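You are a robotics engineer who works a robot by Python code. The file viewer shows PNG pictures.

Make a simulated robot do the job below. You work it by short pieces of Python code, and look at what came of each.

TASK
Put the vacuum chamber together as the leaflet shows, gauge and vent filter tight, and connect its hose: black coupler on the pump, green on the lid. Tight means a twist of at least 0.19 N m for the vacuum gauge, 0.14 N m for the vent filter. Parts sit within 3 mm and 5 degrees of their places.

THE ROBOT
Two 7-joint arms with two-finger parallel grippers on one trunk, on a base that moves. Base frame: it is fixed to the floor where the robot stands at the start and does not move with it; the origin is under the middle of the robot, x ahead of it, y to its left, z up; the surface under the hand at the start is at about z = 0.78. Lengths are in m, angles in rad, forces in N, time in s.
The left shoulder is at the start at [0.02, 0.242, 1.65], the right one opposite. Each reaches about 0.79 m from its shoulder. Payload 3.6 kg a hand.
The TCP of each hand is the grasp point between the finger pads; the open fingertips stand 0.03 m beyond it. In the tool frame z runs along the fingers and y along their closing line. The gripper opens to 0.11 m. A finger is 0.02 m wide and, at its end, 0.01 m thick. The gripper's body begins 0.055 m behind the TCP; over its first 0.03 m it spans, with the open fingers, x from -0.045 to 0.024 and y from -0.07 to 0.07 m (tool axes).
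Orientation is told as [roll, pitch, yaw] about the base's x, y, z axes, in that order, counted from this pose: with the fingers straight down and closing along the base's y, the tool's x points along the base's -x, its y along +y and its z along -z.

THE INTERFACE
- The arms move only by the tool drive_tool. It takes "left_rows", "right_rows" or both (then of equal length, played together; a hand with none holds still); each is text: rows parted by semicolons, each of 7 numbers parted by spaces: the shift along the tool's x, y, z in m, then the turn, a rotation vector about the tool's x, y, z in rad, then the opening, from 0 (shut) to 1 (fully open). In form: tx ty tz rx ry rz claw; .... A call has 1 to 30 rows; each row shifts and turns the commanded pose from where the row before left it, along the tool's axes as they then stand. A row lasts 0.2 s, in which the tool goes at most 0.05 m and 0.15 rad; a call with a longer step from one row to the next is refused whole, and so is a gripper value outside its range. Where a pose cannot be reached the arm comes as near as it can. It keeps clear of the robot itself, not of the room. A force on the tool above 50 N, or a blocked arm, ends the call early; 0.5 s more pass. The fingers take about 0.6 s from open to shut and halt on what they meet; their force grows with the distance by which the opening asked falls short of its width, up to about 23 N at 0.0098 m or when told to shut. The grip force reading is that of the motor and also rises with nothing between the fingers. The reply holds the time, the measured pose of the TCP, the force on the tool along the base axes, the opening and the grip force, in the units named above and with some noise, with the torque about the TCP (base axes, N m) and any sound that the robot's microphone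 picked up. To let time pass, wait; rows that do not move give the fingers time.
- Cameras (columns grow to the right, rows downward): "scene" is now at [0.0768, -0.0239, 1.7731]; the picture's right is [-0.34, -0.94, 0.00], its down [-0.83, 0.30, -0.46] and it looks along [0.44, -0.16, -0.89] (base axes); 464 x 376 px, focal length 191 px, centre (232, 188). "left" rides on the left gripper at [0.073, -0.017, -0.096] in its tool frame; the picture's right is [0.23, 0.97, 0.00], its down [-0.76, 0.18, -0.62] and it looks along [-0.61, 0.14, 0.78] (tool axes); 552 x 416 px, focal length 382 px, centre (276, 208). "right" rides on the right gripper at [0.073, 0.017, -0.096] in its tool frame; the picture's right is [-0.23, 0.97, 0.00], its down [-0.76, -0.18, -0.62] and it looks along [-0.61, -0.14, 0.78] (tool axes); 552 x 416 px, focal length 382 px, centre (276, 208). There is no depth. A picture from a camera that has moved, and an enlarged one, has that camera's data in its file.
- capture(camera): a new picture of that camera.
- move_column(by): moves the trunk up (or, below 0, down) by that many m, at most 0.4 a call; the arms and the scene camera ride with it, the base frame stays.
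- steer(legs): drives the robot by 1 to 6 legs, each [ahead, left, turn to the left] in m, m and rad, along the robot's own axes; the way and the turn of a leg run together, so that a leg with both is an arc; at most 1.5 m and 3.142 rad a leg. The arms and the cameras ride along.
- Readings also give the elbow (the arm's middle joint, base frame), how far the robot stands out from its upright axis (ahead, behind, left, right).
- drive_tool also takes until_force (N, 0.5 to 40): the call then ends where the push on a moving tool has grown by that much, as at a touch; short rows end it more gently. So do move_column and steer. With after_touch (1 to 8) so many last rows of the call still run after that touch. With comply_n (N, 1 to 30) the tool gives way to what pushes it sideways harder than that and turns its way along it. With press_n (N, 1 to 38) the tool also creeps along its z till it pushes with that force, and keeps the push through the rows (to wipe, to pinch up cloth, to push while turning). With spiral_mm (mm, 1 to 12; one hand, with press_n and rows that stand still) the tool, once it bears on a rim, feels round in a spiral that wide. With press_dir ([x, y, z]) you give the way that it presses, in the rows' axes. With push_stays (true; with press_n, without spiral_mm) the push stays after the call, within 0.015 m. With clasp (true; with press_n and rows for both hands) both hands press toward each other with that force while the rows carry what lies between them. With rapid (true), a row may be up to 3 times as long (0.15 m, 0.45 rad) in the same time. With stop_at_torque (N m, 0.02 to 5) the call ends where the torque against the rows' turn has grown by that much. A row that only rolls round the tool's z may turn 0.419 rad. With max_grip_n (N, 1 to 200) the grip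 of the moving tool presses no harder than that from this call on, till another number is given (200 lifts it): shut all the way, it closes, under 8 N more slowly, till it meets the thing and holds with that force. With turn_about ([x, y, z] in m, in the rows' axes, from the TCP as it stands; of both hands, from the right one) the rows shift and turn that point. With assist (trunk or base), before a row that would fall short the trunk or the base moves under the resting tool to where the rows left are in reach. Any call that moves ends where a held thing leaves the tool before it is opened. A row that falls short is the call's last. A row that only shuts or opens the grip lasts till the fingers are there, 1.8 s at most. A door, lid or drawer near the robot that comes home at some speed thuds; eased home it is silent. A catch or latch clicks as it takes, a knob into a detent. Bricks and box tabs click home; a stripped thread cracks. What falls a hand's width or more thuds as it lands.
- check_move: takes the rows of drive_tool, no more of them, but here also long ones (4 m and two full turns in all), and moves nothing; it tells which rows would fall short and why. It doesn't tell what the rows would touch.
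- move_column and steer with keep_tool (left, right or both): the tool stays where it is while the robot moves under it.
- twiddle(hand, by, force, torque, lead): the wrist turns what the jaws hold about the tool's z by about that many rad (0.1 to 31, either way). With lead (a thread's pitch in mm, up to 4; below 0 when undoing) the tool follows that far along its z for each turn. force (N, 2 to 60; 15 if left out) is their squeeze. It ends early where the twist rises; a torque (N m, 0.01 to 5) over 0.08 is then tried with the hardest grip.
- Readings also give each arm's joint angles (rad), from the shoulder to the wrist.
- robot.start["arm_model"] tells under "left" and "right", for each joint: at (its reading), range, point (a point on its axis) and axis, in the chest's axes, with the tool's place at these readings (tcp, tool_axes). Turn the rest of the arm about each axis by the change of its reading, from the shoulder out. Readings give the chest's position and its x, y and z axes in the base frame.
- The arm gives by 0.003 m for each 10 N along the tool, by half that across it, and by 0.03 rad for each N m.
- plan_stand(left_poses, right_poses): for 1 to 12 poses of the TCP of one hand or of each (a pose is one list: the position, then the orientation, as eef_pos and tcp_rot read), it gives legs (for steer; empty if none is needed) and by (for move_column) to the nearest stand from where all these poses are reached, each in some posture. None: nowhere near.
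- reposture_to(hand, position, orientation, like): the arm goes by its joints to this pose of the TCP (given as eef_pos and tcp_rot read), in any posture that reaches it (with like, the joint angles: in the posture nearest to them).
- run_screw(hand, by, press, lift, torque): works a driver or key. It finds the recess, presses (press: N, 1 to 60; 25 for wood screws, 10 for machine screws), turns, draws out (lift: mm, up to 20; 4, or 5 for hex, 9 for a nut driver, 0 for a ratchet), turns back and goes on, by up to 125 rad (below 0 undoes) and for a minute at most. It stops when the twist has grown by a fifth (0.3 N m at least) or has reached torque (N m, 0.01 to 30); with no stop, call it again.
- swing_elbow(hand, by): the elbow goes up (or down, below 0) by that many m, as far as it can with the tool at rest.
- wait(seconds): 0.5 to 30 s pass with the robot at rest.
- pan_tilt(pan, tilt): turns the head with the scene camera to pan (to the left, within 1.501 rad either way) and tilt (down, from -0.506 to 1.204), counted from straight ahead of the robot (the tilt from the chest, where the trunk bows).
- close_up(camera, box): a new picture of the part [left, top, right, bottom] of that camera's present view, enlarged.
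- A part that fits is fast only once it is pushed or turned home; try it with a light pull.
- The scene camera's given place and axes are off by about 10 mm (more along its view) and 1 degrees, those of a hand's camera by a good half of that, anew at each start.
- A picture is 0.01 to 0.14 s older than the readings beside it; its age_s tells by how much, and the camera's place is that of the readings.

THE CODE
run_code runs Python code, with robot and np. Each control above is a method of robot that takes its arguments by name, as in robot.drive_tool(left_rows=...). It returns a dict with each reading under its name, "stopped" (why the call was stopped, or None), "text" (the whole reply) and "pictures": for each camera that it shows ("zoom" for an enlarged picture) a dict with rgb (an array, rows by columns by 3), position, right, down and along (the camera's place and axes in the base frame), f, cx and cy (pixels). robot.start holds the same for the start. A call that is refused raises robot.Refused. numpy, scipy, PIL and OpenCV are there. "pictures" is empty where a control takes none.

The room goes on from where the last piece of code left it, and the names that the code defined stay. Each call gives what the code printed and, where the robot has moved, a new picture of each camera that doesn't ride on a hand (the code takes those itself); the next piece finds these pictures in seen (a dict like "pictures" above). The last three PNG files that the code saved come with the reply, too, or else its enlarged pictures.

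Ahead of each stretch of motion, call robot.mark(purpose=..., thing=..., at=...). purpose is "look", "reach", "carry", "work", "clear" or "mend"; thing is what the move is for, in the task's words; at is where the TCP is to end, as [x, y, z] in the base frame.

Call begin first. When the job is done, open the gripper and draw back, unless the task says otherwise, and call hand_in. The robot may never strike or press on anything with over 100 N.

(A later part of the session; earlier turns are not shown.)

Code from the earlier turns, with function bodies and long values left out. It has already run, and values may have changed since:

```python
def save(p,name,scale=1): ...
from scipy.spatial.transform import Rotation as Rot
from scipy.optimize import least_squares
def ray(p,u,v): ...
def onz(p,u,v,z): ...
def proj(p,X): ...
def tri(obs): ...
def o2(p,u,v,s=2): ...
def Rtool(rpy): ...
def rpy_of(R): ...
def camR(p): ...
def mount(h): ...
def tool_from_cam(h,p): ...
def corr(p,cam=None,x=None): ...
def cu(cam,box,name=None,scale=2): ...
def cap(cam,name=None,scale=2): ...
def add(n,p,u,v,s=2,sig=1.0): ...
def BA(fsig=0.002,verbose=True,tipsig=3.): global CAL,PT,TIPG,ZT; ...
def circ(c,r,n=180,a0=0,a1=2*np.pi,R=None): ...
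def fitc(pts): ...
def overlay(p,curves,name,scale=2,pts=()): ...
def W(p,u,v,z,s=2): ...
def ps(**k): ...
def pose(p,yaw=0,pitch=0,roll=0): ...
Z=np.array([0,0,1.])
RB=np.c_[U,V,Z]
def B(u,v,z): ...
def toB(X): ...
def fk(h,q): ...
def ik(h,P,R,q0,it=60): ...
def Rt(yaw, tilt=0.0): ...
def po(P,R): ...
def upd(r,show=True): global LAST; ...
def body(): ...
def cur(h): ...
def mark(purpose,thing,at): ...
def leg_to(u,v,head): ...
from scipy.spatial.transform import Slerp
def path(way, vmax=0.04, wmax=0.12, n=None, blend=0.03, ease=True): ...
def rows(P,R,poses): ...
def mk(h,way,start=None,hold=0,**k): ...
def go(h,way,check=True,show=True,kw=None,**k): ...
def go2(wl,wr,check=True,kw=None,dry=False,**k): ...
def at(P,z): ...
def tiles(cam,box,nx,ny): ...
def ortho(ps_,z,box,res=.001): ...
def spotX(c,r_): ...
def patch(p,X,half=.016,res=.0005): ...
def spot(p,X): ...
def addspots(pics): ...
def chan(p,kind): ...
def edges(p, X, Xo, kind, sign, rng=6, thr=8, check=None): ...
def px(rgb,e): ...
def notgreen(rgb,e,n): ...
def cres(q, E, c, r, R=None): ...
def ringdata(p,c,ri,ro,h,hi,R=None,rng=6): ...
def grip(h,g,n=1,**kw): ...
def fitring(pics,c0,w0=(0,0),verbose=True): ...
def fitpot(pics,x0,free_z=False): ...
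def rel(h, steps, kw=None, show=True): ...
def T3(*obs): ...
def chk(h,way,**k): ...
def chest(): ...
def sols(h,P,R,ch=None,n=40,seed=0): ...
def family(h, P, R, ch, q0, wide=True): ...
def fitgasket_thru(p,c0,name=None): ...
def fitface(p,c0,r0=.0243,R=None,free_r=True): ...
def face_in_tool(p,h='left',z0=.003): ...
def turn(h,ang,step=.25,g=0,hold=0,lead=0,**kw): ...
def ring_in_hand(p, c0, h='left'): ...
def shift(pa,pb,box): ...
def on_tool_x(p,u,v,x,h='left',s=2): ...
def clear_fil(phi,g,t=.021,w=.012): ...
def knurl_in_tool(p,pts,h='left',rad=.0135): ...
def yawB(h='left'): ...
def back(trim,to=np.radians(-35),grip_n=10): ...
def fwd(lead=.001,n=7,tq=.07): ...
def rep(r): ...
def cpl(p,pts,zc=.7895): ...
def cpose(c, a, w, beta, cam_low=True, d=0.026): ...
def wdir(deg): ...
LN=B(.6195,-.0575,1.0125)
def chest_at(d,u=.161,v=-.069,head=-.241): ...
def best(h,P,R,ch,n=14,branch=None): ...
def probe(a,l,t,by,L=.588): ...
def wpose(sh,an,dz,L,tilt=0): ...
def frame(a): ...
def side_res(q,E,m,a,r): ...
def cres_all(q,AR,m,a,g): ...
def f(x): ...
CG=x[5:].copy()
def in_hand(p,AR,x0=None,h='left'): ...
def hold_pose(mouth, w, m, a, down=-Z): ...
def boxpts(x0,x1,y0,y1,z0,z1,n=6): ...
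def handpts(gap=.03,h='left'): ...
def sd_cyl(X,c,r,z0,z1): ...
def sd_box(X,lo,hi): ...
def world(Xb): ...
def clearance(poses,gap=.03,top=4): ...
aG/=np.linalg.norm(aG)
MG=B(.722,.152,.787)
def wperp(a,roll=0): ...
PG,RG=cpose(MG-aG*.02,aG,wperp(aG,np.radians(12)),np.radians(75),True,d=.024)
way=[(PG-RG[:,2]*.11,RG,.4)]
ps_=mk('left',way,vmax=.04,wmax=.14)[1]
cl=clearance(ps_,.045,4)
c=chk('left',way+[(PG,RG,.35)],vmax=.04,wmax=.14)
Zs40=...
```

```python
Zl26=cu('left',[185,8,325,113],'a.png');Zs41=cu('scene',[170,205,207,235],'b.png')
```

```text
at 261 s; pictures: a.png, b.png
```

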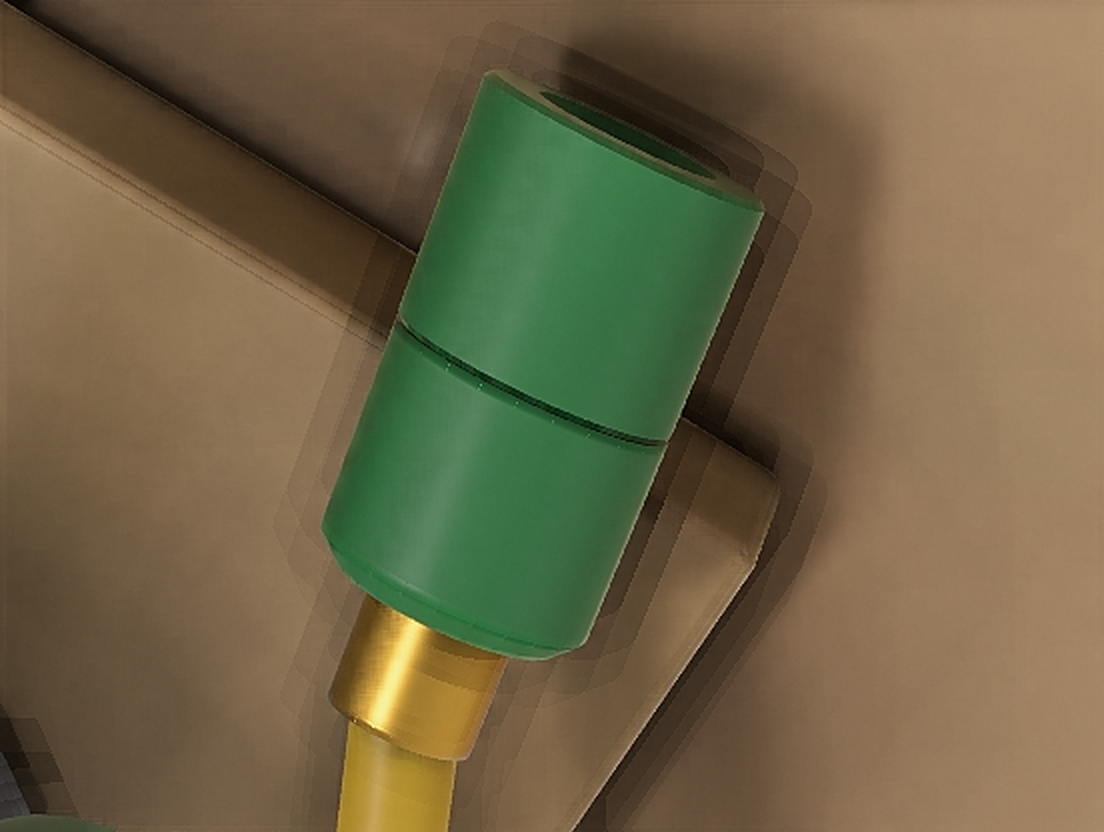

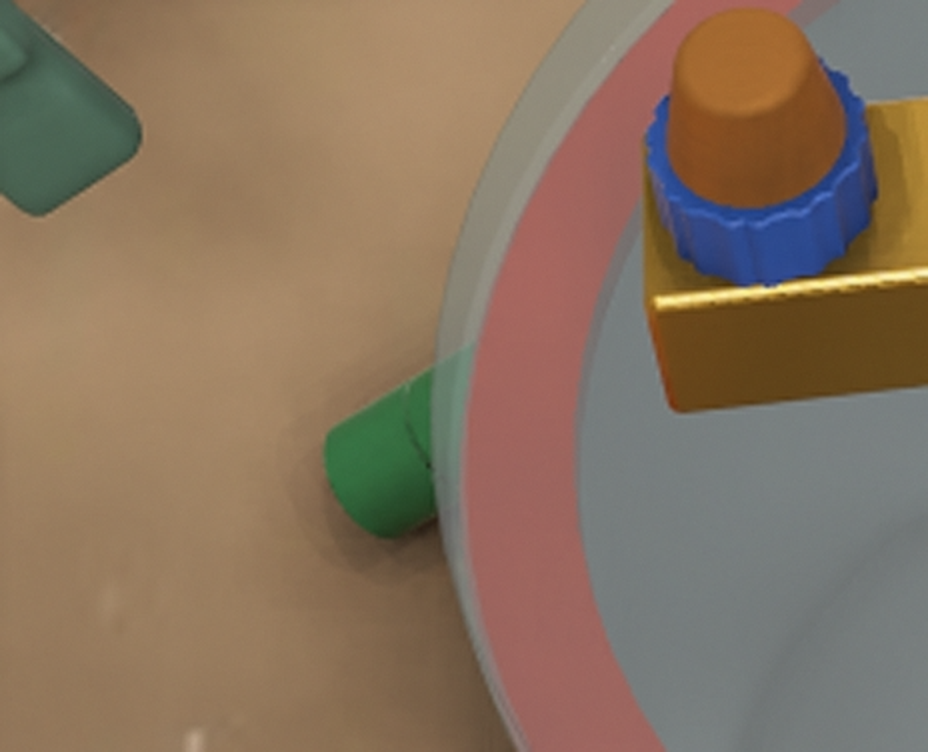

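```python
def d2curve(E,uv):
    A=uv[:-1];D=uv[1:]-A;t=np.clip((((E[:,None]-A)*D).sum(2))/np.maximum((D**2).sum(1),1e-12),0,1)
    return np.linalg.norm(E[:,None]-(A+t[...,None]*D),axis=2).min(1)
def ires(q,AR,m,a):
    r_,s1,s2,L,rf,Lf=CG;Fm=frame(a);out=[];dep=(m-q['position'])@q['along']
    for k,(s,rr) in {'mouth':(0,r_),'groove':(s1,r_),'shoulder':(s2,r_),'fbase':(L,rf),'fend':(Lf,rf)}.items():
        if k in AR: out+=list(d2curve(np.array(AR[k])/2,proj(q,circ(m-a*s,rr,n=120,R=Fm)))*dep/q['f'])
    if 'side' in AR: out+=list(side_res(q,np.array(AR['side'])/2,m,a,r_))
    if 'fside' in AR: out+=list(side_res(q,np.array(AR['fside'])/2,m,a,rf))
    return np.array(out)
def sph(x): return B(np.cos(x[1])*np.cos(x[0]),np.cos(x[1])*np.sin(x[0]),np.sin(x[1]))
ARG={'mouth':[(485,76),(500,69),(560,85),(640,122),(720,170),(764,209),(540,117),(620,162),(700,198)],
'groove':[(401,320),(450,362),(530,402),(600,432),(667,444)],
'shoulder':[(322,528),(345,557),(420,605),(500,635),(560,648),(586,644)],
'fend':[(329,698),(345,718),(400,748),(450,760),(470,756)],
'side':[(478,95),(402,315),(326,515),(760,220),(668,445),(590,635)],'fside':[(362,606),(333,685),(502,668),(474,745)]}
ARS={'mouth':[(330,437),(325,465),(340,505),(370,532),(395,538)],'groove':[(407,385),(410,425),(430,466)],'side':[(340,425),(400,388),(465,350),(410,533),(435,519)]}
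f=lambda x:np.r_[ires(corr(Zl26),ARG,x[:3],sph(x[3:])),.25*ires(corr(Zs41),ARS,x[:3],sph(x[3:]))]
s=least_squares(f,np.r_[MG,np.radians(110),np.radians(-35)]);MG=s.x[:3];aG=sph(s.x[3:]);print(toB(MG),toB(aG),np.degrees(s.x[3:]),np.abs(s.fun).max(),np.std(s.fun),'lowest',MG[2]-.011*np.cos(s.x[4]))
s2=least_squares(lambda x:ires(corr(Zl26),ARG,x[:3],sph(x[3:])),s.x);print('hand only',toB(s2.x[:3]),np.degrees(s2.x[3:]),np.std(s2.fun))
for beta in (70,75,80):
  for roll in (0,8,15):
    Pg,Rg=cpose(MG-aG*.020,aG,wperp(aG,np.radians(roll)),np.radians(beta),True,d=.024)
    print(beta,roll,np.round(toB(Rg[:,2]),2),[(k,v[0]) for k,v in clearance([(Pg,Rg,0)],.032,4)],robot.check_move(left_rows=mk('left',[(Pg,Rg,.3)])[0])['text'][:40])
```

```text
[0.7164 0.1492 0.7884] [-0.1038  0.7409 -0.6635] [ 97.9724 -41.571 ] 0.0015622141005085198 0.00044707503309179006 lowest 0.780143754056363
hand only [0.7165 0.1477 0.7866] [ 98.0692 -41.9931] 0.000442560722002977
70 0 [ 0.05 -0.36 -0.93] [(('fing', 'board'), 0.0063), (('up', 'lid'), 0.0071), (('fing', 'table'), 0.0143), (('up', 'pot'), 0.0144)] every row is in reach
70 8 [-0.08 -0.38 -0.92] [(('fing', 'board'), 0.0056), (('fing', 'table'), 0.0116), (('up', 'lid'), 0.0157), (('body', 'pot'), 0.0242)] every row is in reach
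70 15 [-0.19 -0.38 -0.91] [(('fing', 'board'), 0.0026), (('fing', 'table'), 0.0093), (('up', 'lid'), 0.0251), (('body', 'lid'), 0.0321)] every row is in reach
75 0 [ 0.06 -0.44 -0.89] [(('fing', 'board'), 0.0064), (('fing', 'table'), 0.0137), (('up', 'lid'), 0.0154), (('body', 'pot'), 0.0221)] every row is in reach
75 8 [-0.07 -0.46 -0.89] [(('fing', 'board'), 0.0057), (('fing', 'table'), 0.011), (('up', 'lid'), 0.0256), (('body', 'pot'), 0.0316)] every row is in reach
75 15 [-0.19 -0.46 -0.87] [(('fing', 'board'), 0.0026), (('fing', 'table'), 0.0087), (('up', 'lid'), 0.0351), (('body', 'lid'), 0.0393)] every row is in reach
80 0 [ 0.07 -0.52 -0.85] [(('fing', 'board'), 0.0059), (('fing', 'table'), 0.0132), (('up', 'lid'), 0.0251), (('body', 'pot'), 0.0294)] every row is in reach
80 8 [-0.06 -0.53 -0.84] [(('fing', 'board'), 0.0059), (('fing', 'table'), 0.0105), (('up', 'lid'), 0.0356), (('body', 'pot'), 0.0391)] every row is in reach
80 15 [-0.18 -0.53 -0.83] [(('fing', 'board'), 0.0028), (('fing', 'table'), 0.0082), (('fing', 'pot'), 0.0428), (('up', 'lid'), 0.0452)] every row is in reach
at 261 s; pictures: scene
```

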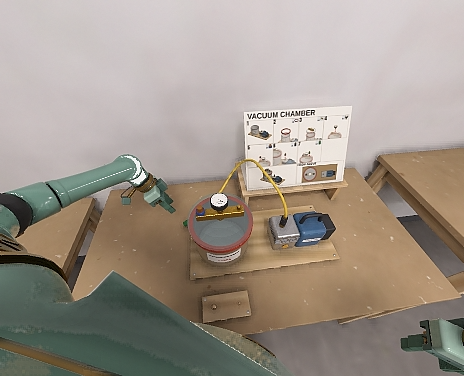

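```python
MG=s2.x[:3];aG=sph(s2.x[3:])
PG,RG=cpose(MG-aG*.0195,aG,wperp(aG,np.radians(6)),np.radians(75),True,d=.0235)
way=[(PG-RG[:,2]*.05,RG,.35),(PG,RG,.33)]
ps_=mk('left',way,vmax=.02)[1];print(clearance(ps_,.037,4))
r=go('left',way,vmax=.02,blend=.015)
L26=cap('left','a.png');Zl27=cu('left',[190,90,370,225],'b.png');print(toB(cur('left')[0]),toB(PG))
```

```text
[(('fing', 'board'), (0.004, 7)), (('fing', 'table'), (0.009, 7)), (('up', 'lid'), (0.0225, 7)), (('body', 'pot'), (0.0286, 7))]
8 rows
t 263.1 stopped: None
   left joints allow a turn about the tool's z of : [2.094, -3.84]
left B [0.7206 0.1455 0.8207] rpy [-0.091 -0.472 -1.695] F(B) [ 1.1 -0.   0.4] T [0.019 0.005 0.01 ] gap 0.0366 grip 0.0 q [0.239, 0.77, -0.463, 1.129, 1.696, -1.121, -0.841] elb [0.5018 0.36   1.1262]
[0.7194 0.1449 0.8217] [0.7194 0.1442 0.8205]
at 263 s; pictures: scene, a.png, b.png
```

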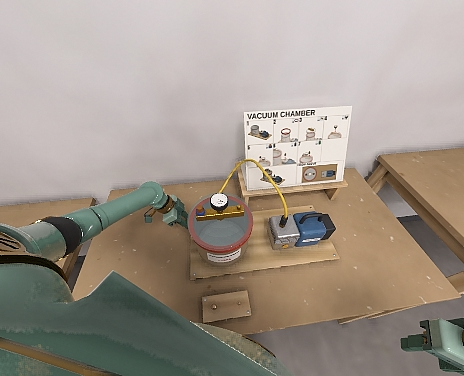

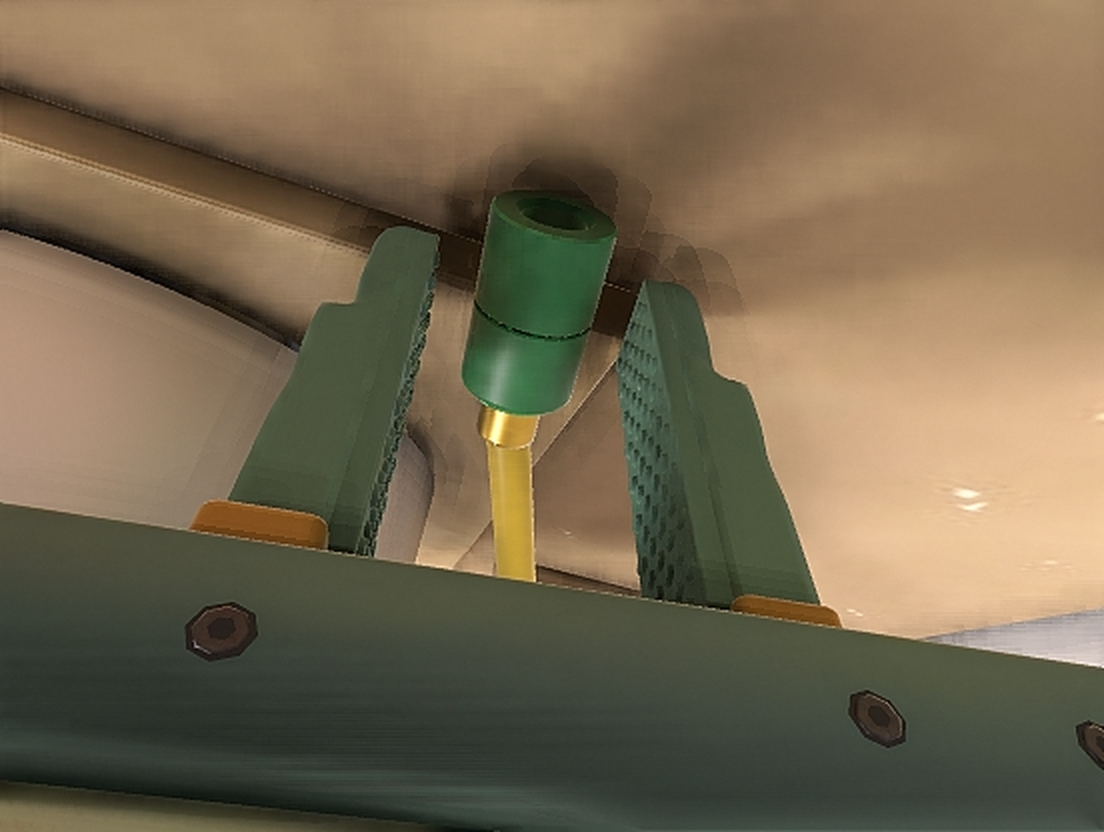

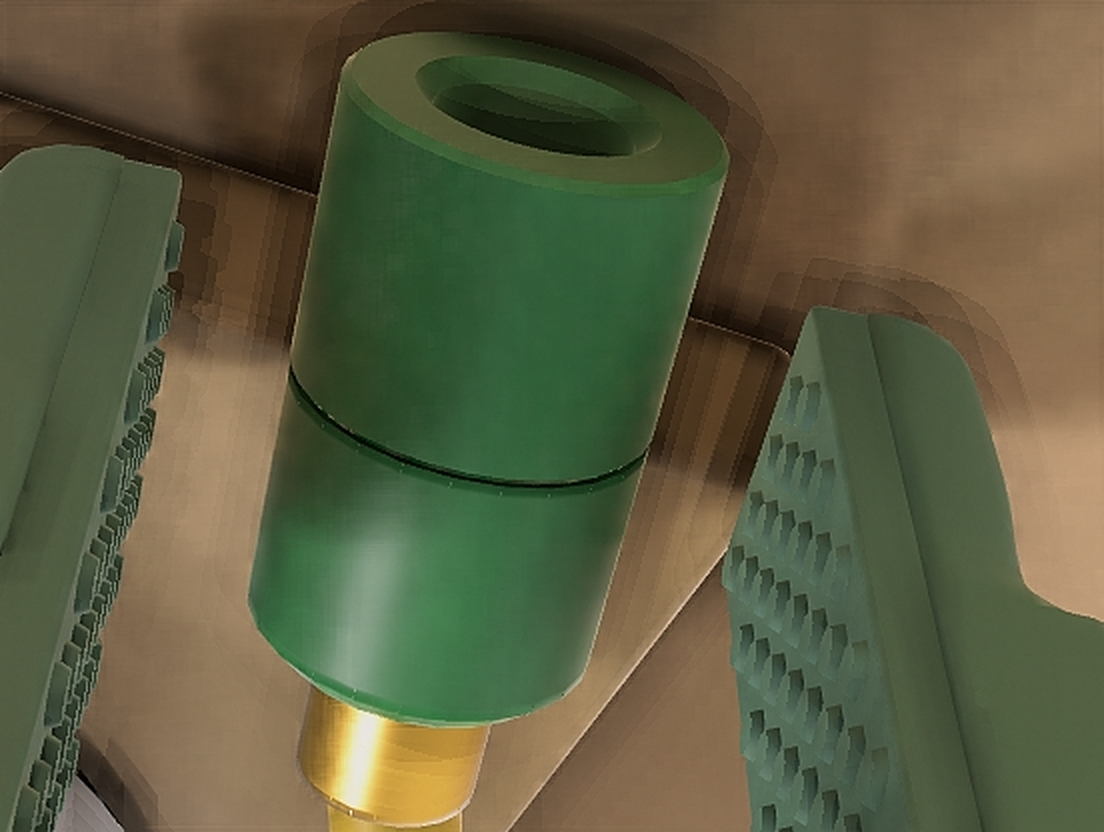

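```python
r=grip('left',0)
Zl28=cu('left',[180,85,380,235],'b.png')
```

```text
t 263.7 stopped: None
   left_mean force : [-0.01, -0.2, 0.18]
   right_mean force : [-0.11, -0.09, 0.0]
   left joints allow a turn about the tool's z of : [2.094, -3.84]
left B [0.7208 0.1452 0.8212] rpy [-0.091 -0.472 -1.695] F(B) [-0.3  0.9 -0.1] T [-0.019  0.036  0.01 ] gap 0.021 grip 23.3 q [0.239, 0.77, -0.463, 1.131, 1.696, -1.122, -0.838] elb [0.5046 0.3576 1.1257]
at 264 s; pictures: scene, b.png
```

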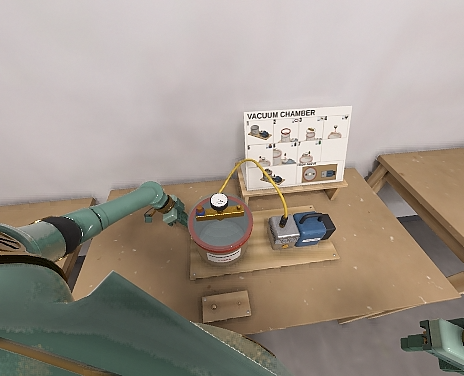

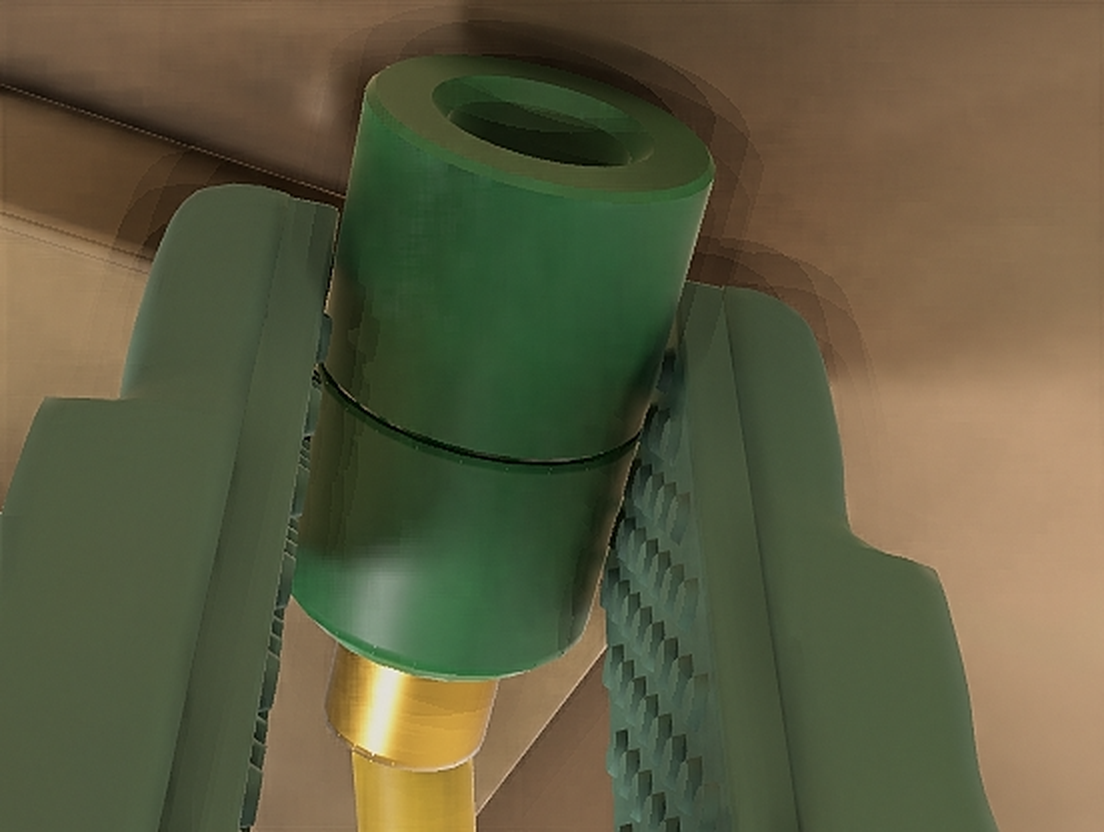

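```python
def in_hand2(p,AR,x0,h='left'):
    P,R=tool_from_cam(h,p);q=corr(p)
    def mk_(x):
        a=np.array([np.sin(x[3]),x[4],np.cos(x[3])]);return x[:3],a/np.linalg.norm(a)
    s=least_squares(lambda x:ires(q,AR,P+R@mk_(x)[0],R@mk_(x)[1]),x0);m,a=mk_(s.x);print('mouth in tool',m,'beta',np.degrees(s.x[3]),'skew',np.degrees(s.x[4]),'res',np.std(s.fun),np.abs(s.fun).max());return m,a
AR3={'mouth':[(366,88),(390,65),(450,55),(520,61),(610,88),(680,124),(713,165),(690,188),(620,196),(540,185),(450,157),(390,124)],
'groove':[(321,364),(350,400),(420,439),(500,460),(560,463),(610,452),(642,432)],
'shoulder':[(294,590),(330,630),(390,662),(450,676),(520,670),(578,643)],
'fend':[(326,712),(345,742),(390,763),(440,771),(480,751)],
'side':[(360,110),(340,230),(706,195),(684,285),(590,615)],'fside':[(338,655),(328,700),(496,688),(485,738)]}
mG,aGt=in_hand2(Zl28,AR3,[.019,0,.029,1.31,0])
P,R=cur('left');PH,RH=hold_pose(LN+Z*.014,wdir(-3),mG,aGt);sl=Slerp([0,1],Rot.from_matrix([R,RH]));S_=lambda t:sl(t).as_matrix()
print(toB(PH),np.degrees((Rot.from_matrix(R).inv()*Rot.from_matrix(RH)).magnitude()))
for t in (.25,.5,.75,1): print(t,'z',toB(S_(t)[:,2]),'a',toB(S_(t)@aGt))
def coupler_clear(poses,m,a):
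    pts=np.concatenate([circ(m-a*s,.011,n=12,R=frame(a)) for s in (0,.018,.036)]);best={}
    for i,(P,R,g) in enumerate(poses):
        for n,d in world((P+pts@R.T)@RB).items():
            if n not in best or d.min()<best[n][0]: best[n]=(round(float(d.min()),4),i)
    return sorted(best.items(),key=lambda kv:kv[1][0])[:3]
way=[(P-R[:,2]*.03+Z*.02,R,0),(B(.735,.16,1.02),S_(.2),0),(B(.725,.04,1.115),S_(.45),0),(B(.675,-.075,1.135),S_(.8),0),(B(.61,-.068,1.095),S_(1),0),(PH,RH,0)]
ps_=mk('left',way,vmax=.035,wmax=.12)[1];print(len(ps_),clearance(ps_,.022,7),coupler_clear(ps_[2:],mG,aGt));print(chk('left',way,vmax=.035,wmax=.12))
sh=chest()[0]+chest()[1]@[.0195,.2417,0];print([round(float(np.linalg.norm(p-Rr[:,2]*.19-sh)),3) for p,Rr,g in ps_])
```

```text
mouth in tool [0.0189 0.0001 0.0281] beta 85.11668727018177 skew -0.5629676111578396 res 0.00010382139809348734 0.0003492079490723448
[ 0.5931 -0.0564  1.0477] 99.68347637013073
0.25 z [ 0.3153 -0.5622 -0.7646] a [-0.2403  0.6696 -0.7028]
0.5 z [ 0.6431 -0.5177 -0.5643] a [-0.2621  0.444  -0.8568]
0.75 z [ 0.8846 -0.3364 -0.3228] a [-0.1767  0.2061 -0.9625]
1 z [ 0.995  -0.0521 -0.0851] a [ 0.  0. -1.]
22 [(('fing', 'gauge'), (0.0128, 21)), (('cam', 'gauge'), (0.0147, 15)), (('fing', 'board'), (0.0187, 0)), (('cam', 'lid'), (0.0188, 21)), (('fing', 'table'), (0.0241, 0)), (('up', 'lid'), (0.0264, 0)), (('body', 'lid'), (0.0297, 0))] [('gauge', (0.0229, 19)), ('bar', (0.03, 19)), ('lid', (0.0559, 1))]
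('every row is in reach', 22)
[0.528, 0.511, 0.488, 0.464, 0.442, 0.42, 0.399, 0.377, 0.357, 0.34, 0.326, 0.315, 0.309, 0.31, 0.317, 0.33, 0.344, 0.355, 0.37, 0.386, 0.397, 0.403]
at 264 s; pictures: scene
```

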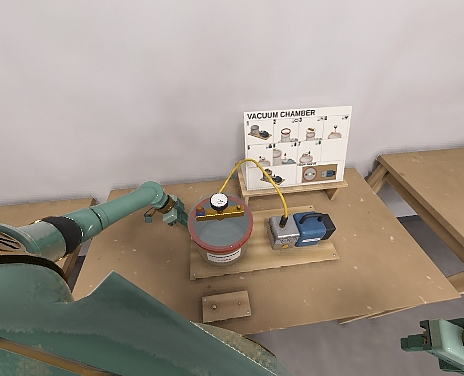

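```python
PH,RH=hold_pose(LN+Z*.014,wdir(5),mG,aGt);sl=Slerp([0,1],Rot.from_matrix([R,RH]))
way=[(P-R[:,2]*.03+Z*.02,R,0),(B(.738,.16,1.02),S_(.2),0),(B(.73,.04,1.125),S_(.42),0),(B(.68,-.085,1.15),S_(.76),0),(B(.612,-.075,1.105),S_(1),0),(PH,RH,0)]
ps_=mk('left',way,vmax=.035,wmax=.12)[1];cl=clearance(ps_,.022,6);print(len(ps_),cl,coupler_clear(ps_[2:],mG,aGt))
c=chk('left',way+[(PH-Z*.038,RH,0)],vmax=.035,wmax=.12);print(c,clearance([(PH-Z*.031,RH,0)],.022,4))
if 'short' not in c[0] and cl[0][1][0]>.011:
    mark('carry','green coupler',PH-Z*.03)
    r=go('left',way,vmax=.035,wmax=.12)
    L27=cap('left','b.png');Zs42=cu('scene',[130,100,360,286],'a.png',2.5);Zl29=cu('left',[180,85,380,235],'c.png')
```

```text
23 [(('fing', 'gauge'), (0.0125, 22)), (('fing', 'board'), (0.0191, 0)), (('fing', 'table'), (0.0245, 0)), (('cam', 'lid'), (0.0264, 22)), (('up', 'lid'), (0.0265, 0)), (('body', 'lid'), (0.0296, 0))] [('gauge', (0.0227, 20)), ('bar', (0.03, 20)), ('lid', (0.0565, 1))]
('every row is in reach', 24) [(('fing', 'bar'), (0.0075, 0)), (('fing', 'gauge'), (0.0143, 0)), (('cam', 'lid'), (0.0242, 0)), (('up', 'lid'), (0.025, 0))]
23 rows
t 268.8 stopped: None
   left joints allow a turn about the tool's z of : [5.934, -1.047]
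left B [ 0.5937 -0.0614  1.0456] rpy [ 0.194 -1.491 -0.346] F(B) [ 0.  -0.2 -0.1] T [-0.007  0.029  0.03 ] gap 0.021 grip 22.7 q [0.11, 0.091, -0.826, 1.763, -0.771, -1.88, 1.983] elb [0.366  0.2085 1.0387]
at 269 s; pictures: scene, b.png, a.png, c.png
```

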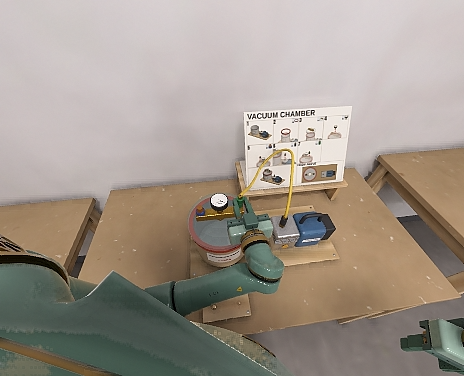

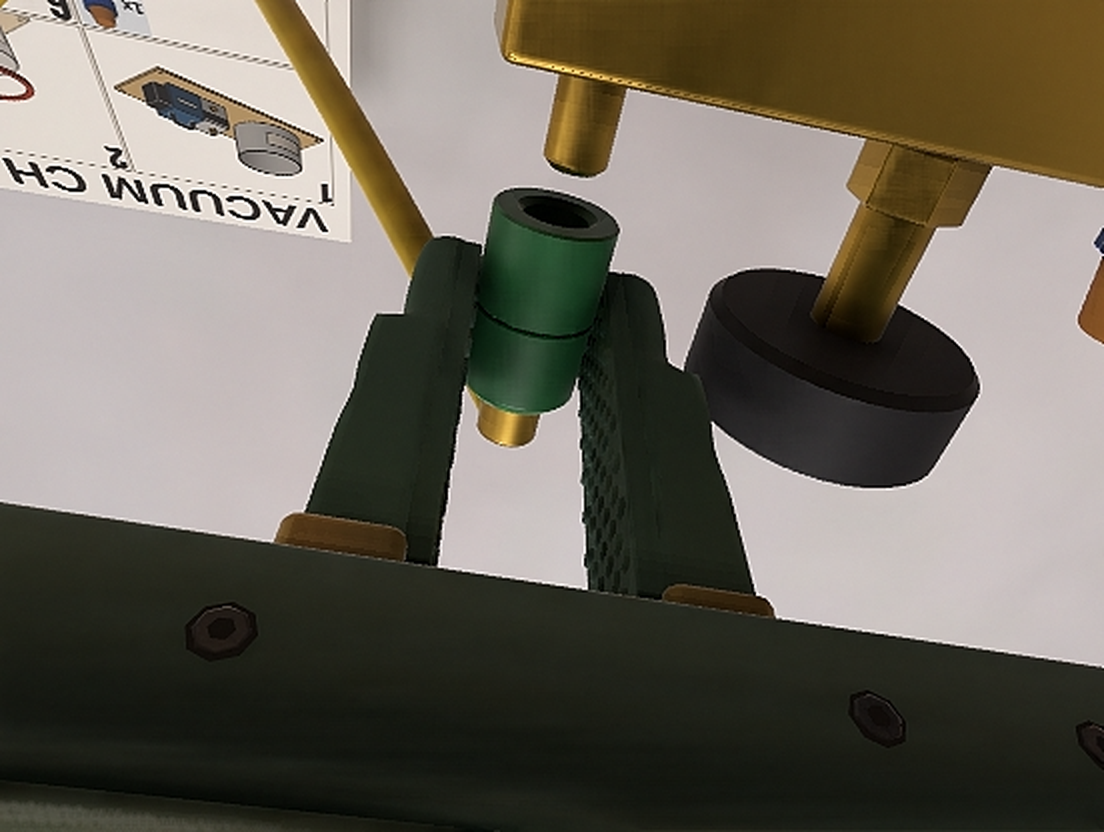

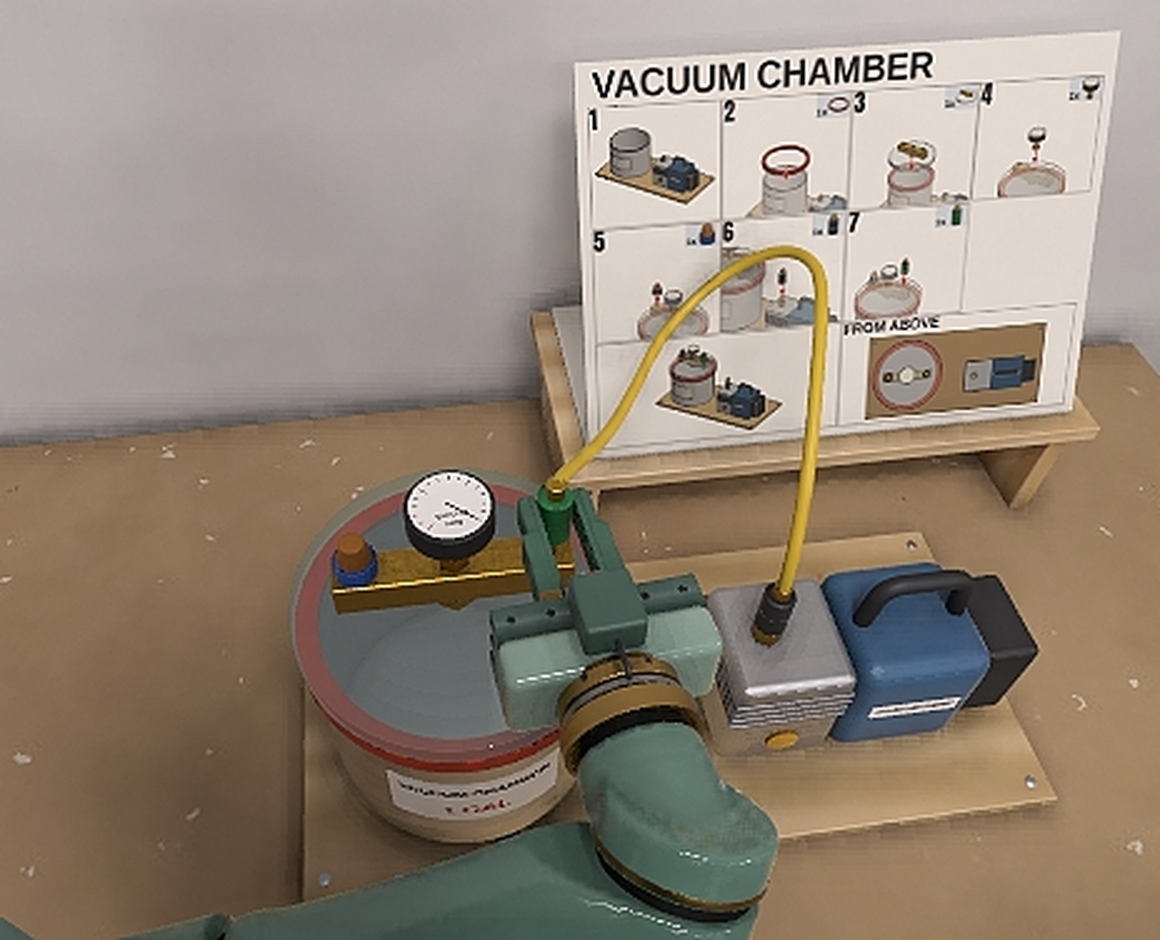

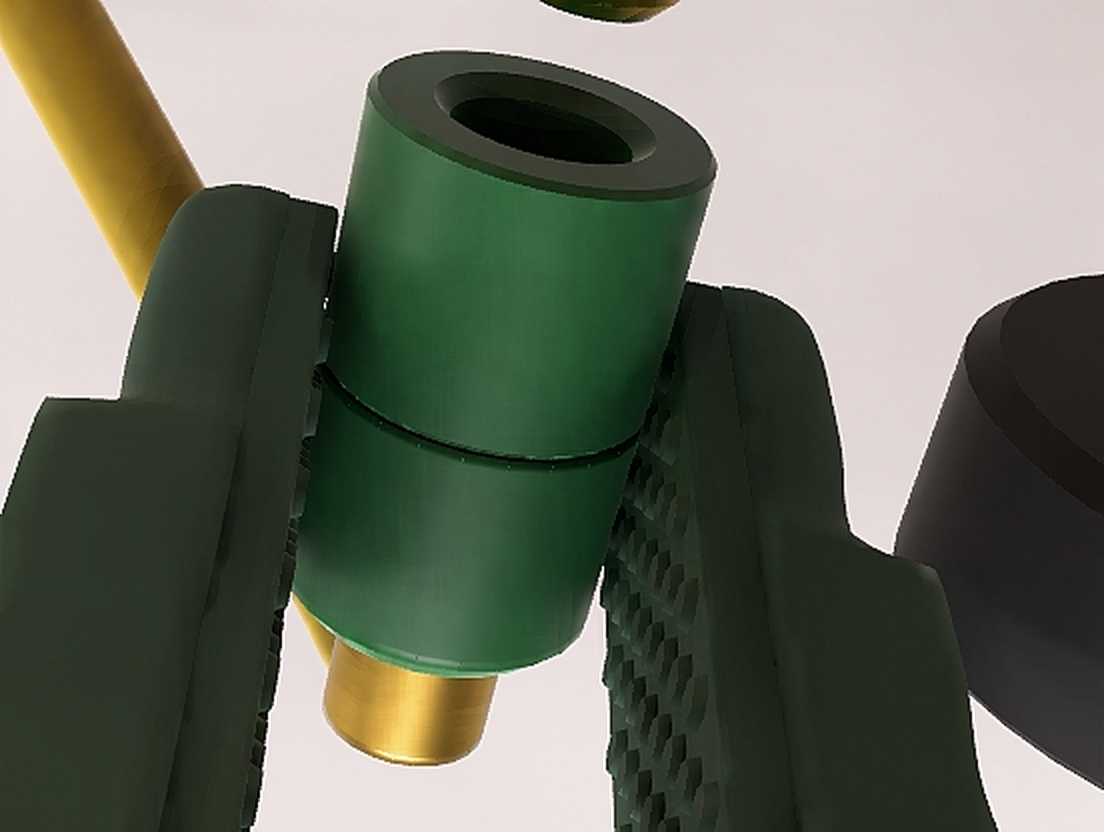

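```python
Zl30=cu('left',[220,15,360,130],'a.png');Zl31=cu('left',[330,55,552,255],'b.png');Zs43=cu('scene',[208,184,256,223],'c.png',2.5)
```

```text
at 269 s; pictures: a.png, b.png, c.png
```

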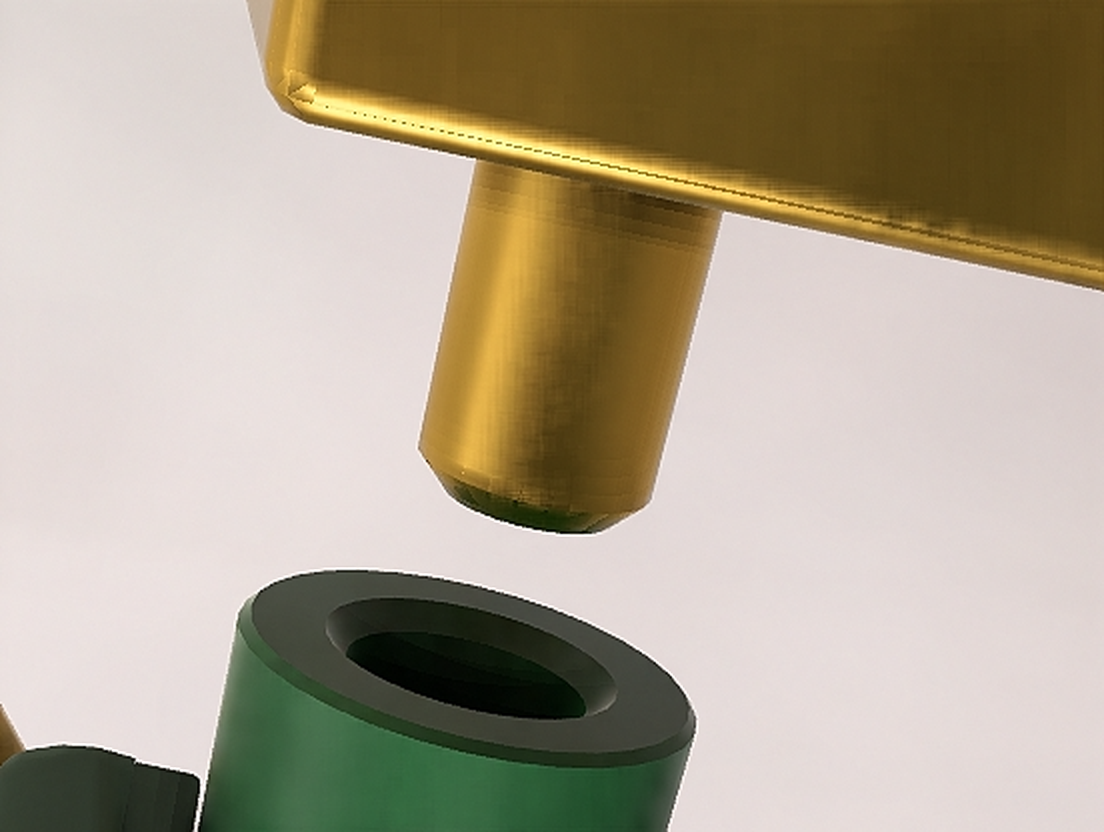

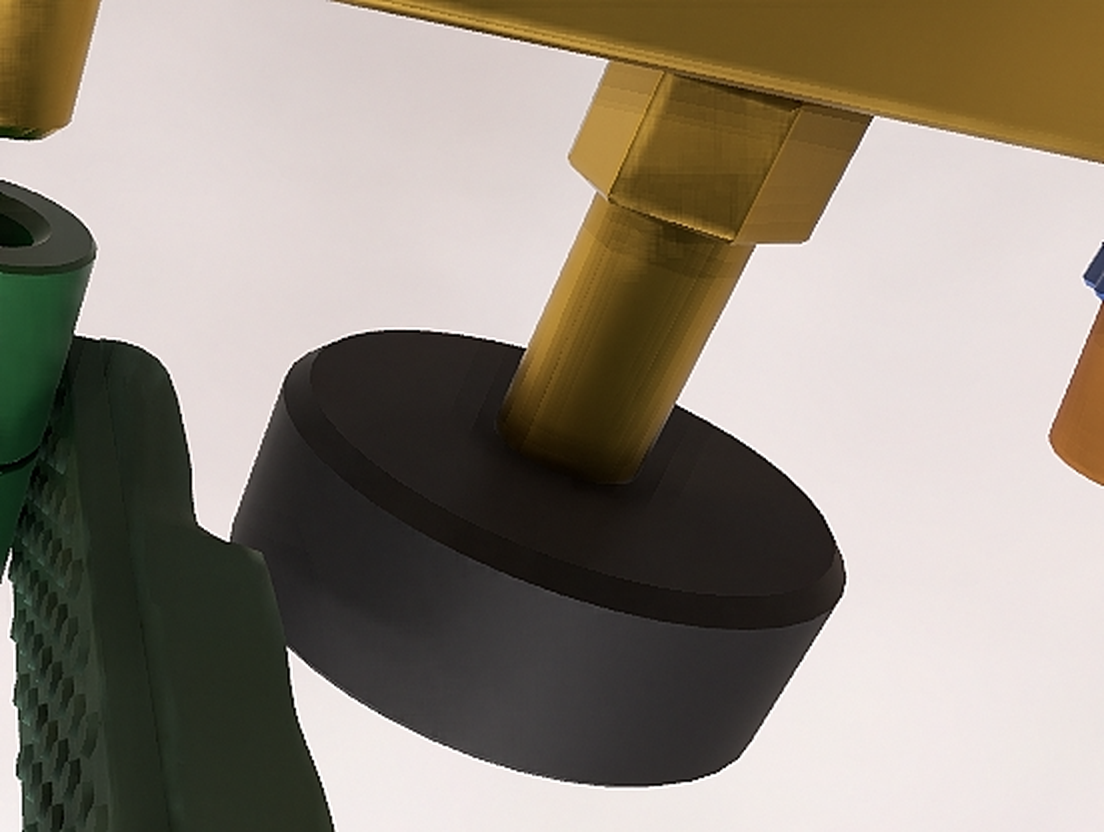

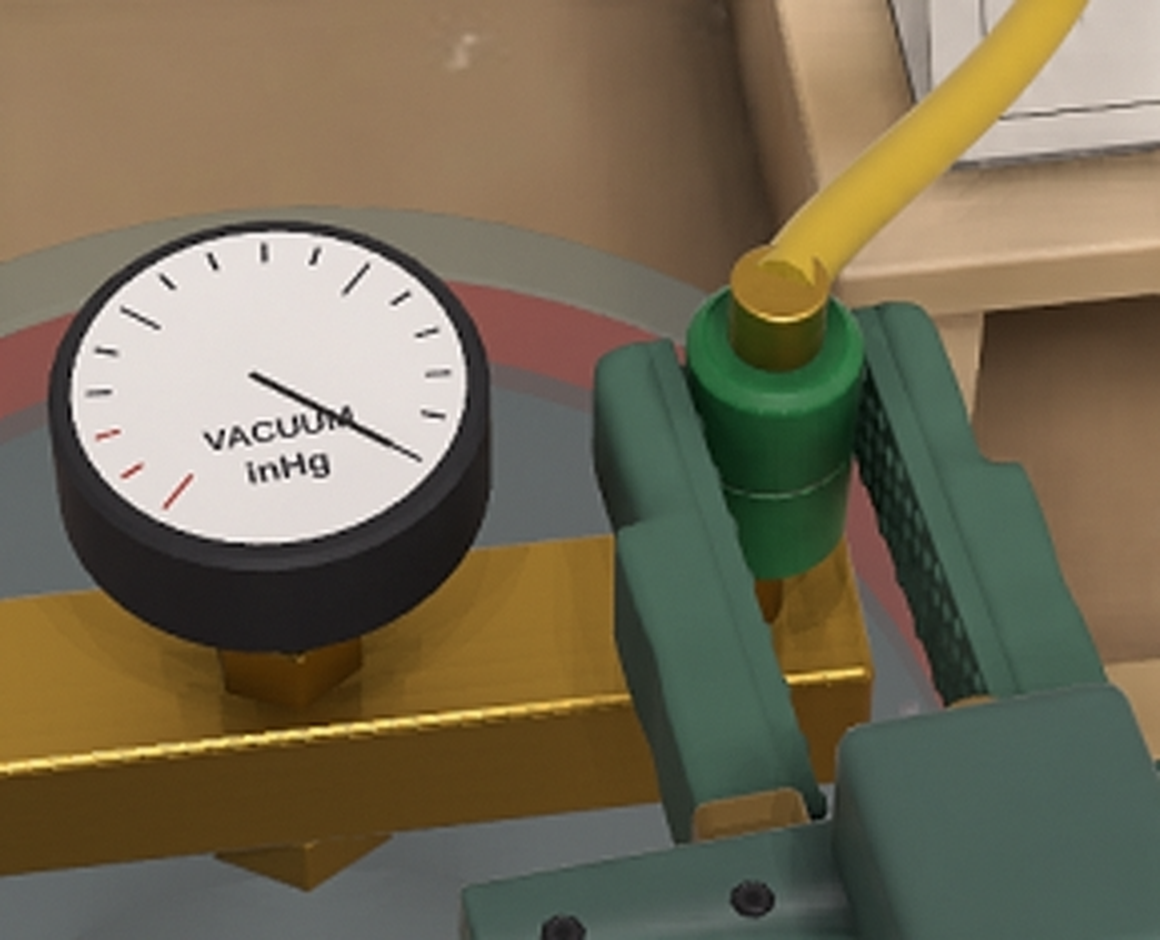

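```python
print(CG, LN, mG, aGt)
P,R=cur('left'); print(toB(P), R)
```

```text
[0.011  0.018  0.0339 0.0362 0.006  0.0462] [ 0.5883 -0.2025  1.0125] [0.0189 0.0001 0.0281] [ 0.9963 -0.0098  0.0851]
[ 0.592  -0.0602  1.046 ] [[-0.0758  0.1526  0.9854]
 [ 0.0269  0.9882 -0.151 ]
 [-0.9968  0.0151 -0.079 ]]
at 269 s; pictures: none, as the robot has not moved
```

```python
P,R=cur('left')
m=P+R@mG; a=R@aGt
print('coupler mouth pred B',toB(m),'axis B',a@RB)
q=corr(Zl30)
E=np.array([(477,160),(419,447),(722,212),(652,500)])/2
print('cam B',toB(q['position']))
def ray(q,u,v):
    d=q['along']+(u-q['cx'])/q['f']*q['right']+(v-q['cy'])/q['f']*q['down'];return d/np.linalg.norm(d)
s=least_squares(lambda x:side_res(q,E,np.r_[x,1.0],Z,.00545),LN[:2]);print('nipple from left cam',toB(np.r_[s.x,1.0]),s.fun)
q2=corr(Zl31)
print('gauge stem rays')
E2=np.array([(596,195),(498,420),(755,245),(637,475)])/2
for r_ in (.006,.0065,.007):
    s2=least_squares(lambda x:side_res(q2,E2,np.r_[x,1.0],Z,r_),B(.6195,.003,1)[:2]);print(r_,toB(np.r_[s2.x,1.0]),s2.fun)
E3=np.array([(283,395),(231,535),(845,585),(740,757)])/2
s3=least_squares(lambda x:side_res(q2,E3,np.r_[x,1.0],Z,.026),B(.6195,.003,1)[:2]);print('gauge head',toB(np.r_[s3.x,1.0]),s3.fun)
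print('scene ferrule',toB(W(Zs43,780,282,m[2]+.0462,2.5)),'gauge face',toB(W(Zs43,269,387,1.0545,2.5)),'nipple',toB(W(Zs40,631,413,1.0125,2.5)))
try:
    ff=fitface(Zs43,W(Zs43,269,387,1.0545,2.5));print(toB(ff[0]),ff[1:])
except Exception as e: print(e)
L=cap('left','l.png'); S=cap('scene','s.png')
```

```text
coupler mouth pred B [ 0.6184 -0.0575  1.0249] axis B [ 0.0057  0.0058 -1.    ]
cam B [ 0.4928 -0.0802  0.9816]
nipple from left cam [ 0.6199 -0.056   1.    ] [-0.  0. -0.  0.]
gauge stem rays
0.006 [ 0.6045 -0.0061  1.    ] [ 0.0001 -0.0001  0.     -0.    ]
0.0065 [0.6138 0.0001 1.    ] [ 0.0001 -0.0001  0.     -0.    ]
0.007 [0.6231 0.0063 1.    ] [ 0.0001 -0.0001  0.     -0.    ]
gauge head [0.6163 0.0017 1.    ] [-0.0001  0.0001 -0.0001  0.0001]
Traceback (most recent call last):
  File "code98", line 17, in <module>
    print('scene ferrule',toB(W(Zs43,780,282,m[2]+.0462,2.5)),'gauge face',toB(W(Zs43,269,387,1.0545,2.5)),'nipple',toB(W(Zs40,631,413,1.0125,2.5)))
                              ~^^^^^^^^^^^^^^^^^^^^^^^^^^^^^
  File "code11", line 19, in W
    def W(p,u,v,z,s=2): return onz(corr(p),u/s,v/s,z)
                               ~~~^^^^^^^^^^^^^^^^^^^
  File "code4", line 10, in onz
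    o,d=ray(p,u,v); return o+d*(z-o[2])/d[2]
    ^^^
ValueError: too many values to unpack (expected 2)
at 269 s; pictures: none, as the robot has not moved
```

```python
def ray(p,u,v):
    d=p['along']+(u-p['cx'])/p['f']*p['right']+(v-p['cy'])/p['f']*p['down'];return p['position'],d/np.linalg.norm(d)
print('scene ferrule',toB(W(Zs43,780,282,m[2]+.0462,2.5)),'gauge face',toB(W(Zs43,269,387,1.0545,2.5)),'nipple',toB(W(Zs40,631,413,1.0125,2.5)))
try:
    ff=fitface(Zs43,W(Zs43,269,387,1.0545,2.5));print(toB(ff[0]),ff[1:])
except Exception as e: print(e)
save(Zl30,'a.png',2); save(Zs43,'b.png',2.5)
L=cap('left','l.png')
```

```text
scene ferrule [ 0.6149 -0.058   1.0711] gauge face [0.6199 0.0035 1.0545] nipple [ 0.6204 -0.0565  1.0125]
[0.6205 0.0034 1.0545] (np.float64(0.024059987018261297), np.float64(2.5102096731979134e-06), 180)
at 269 s; pictures: a.png, b.png, l.png
```

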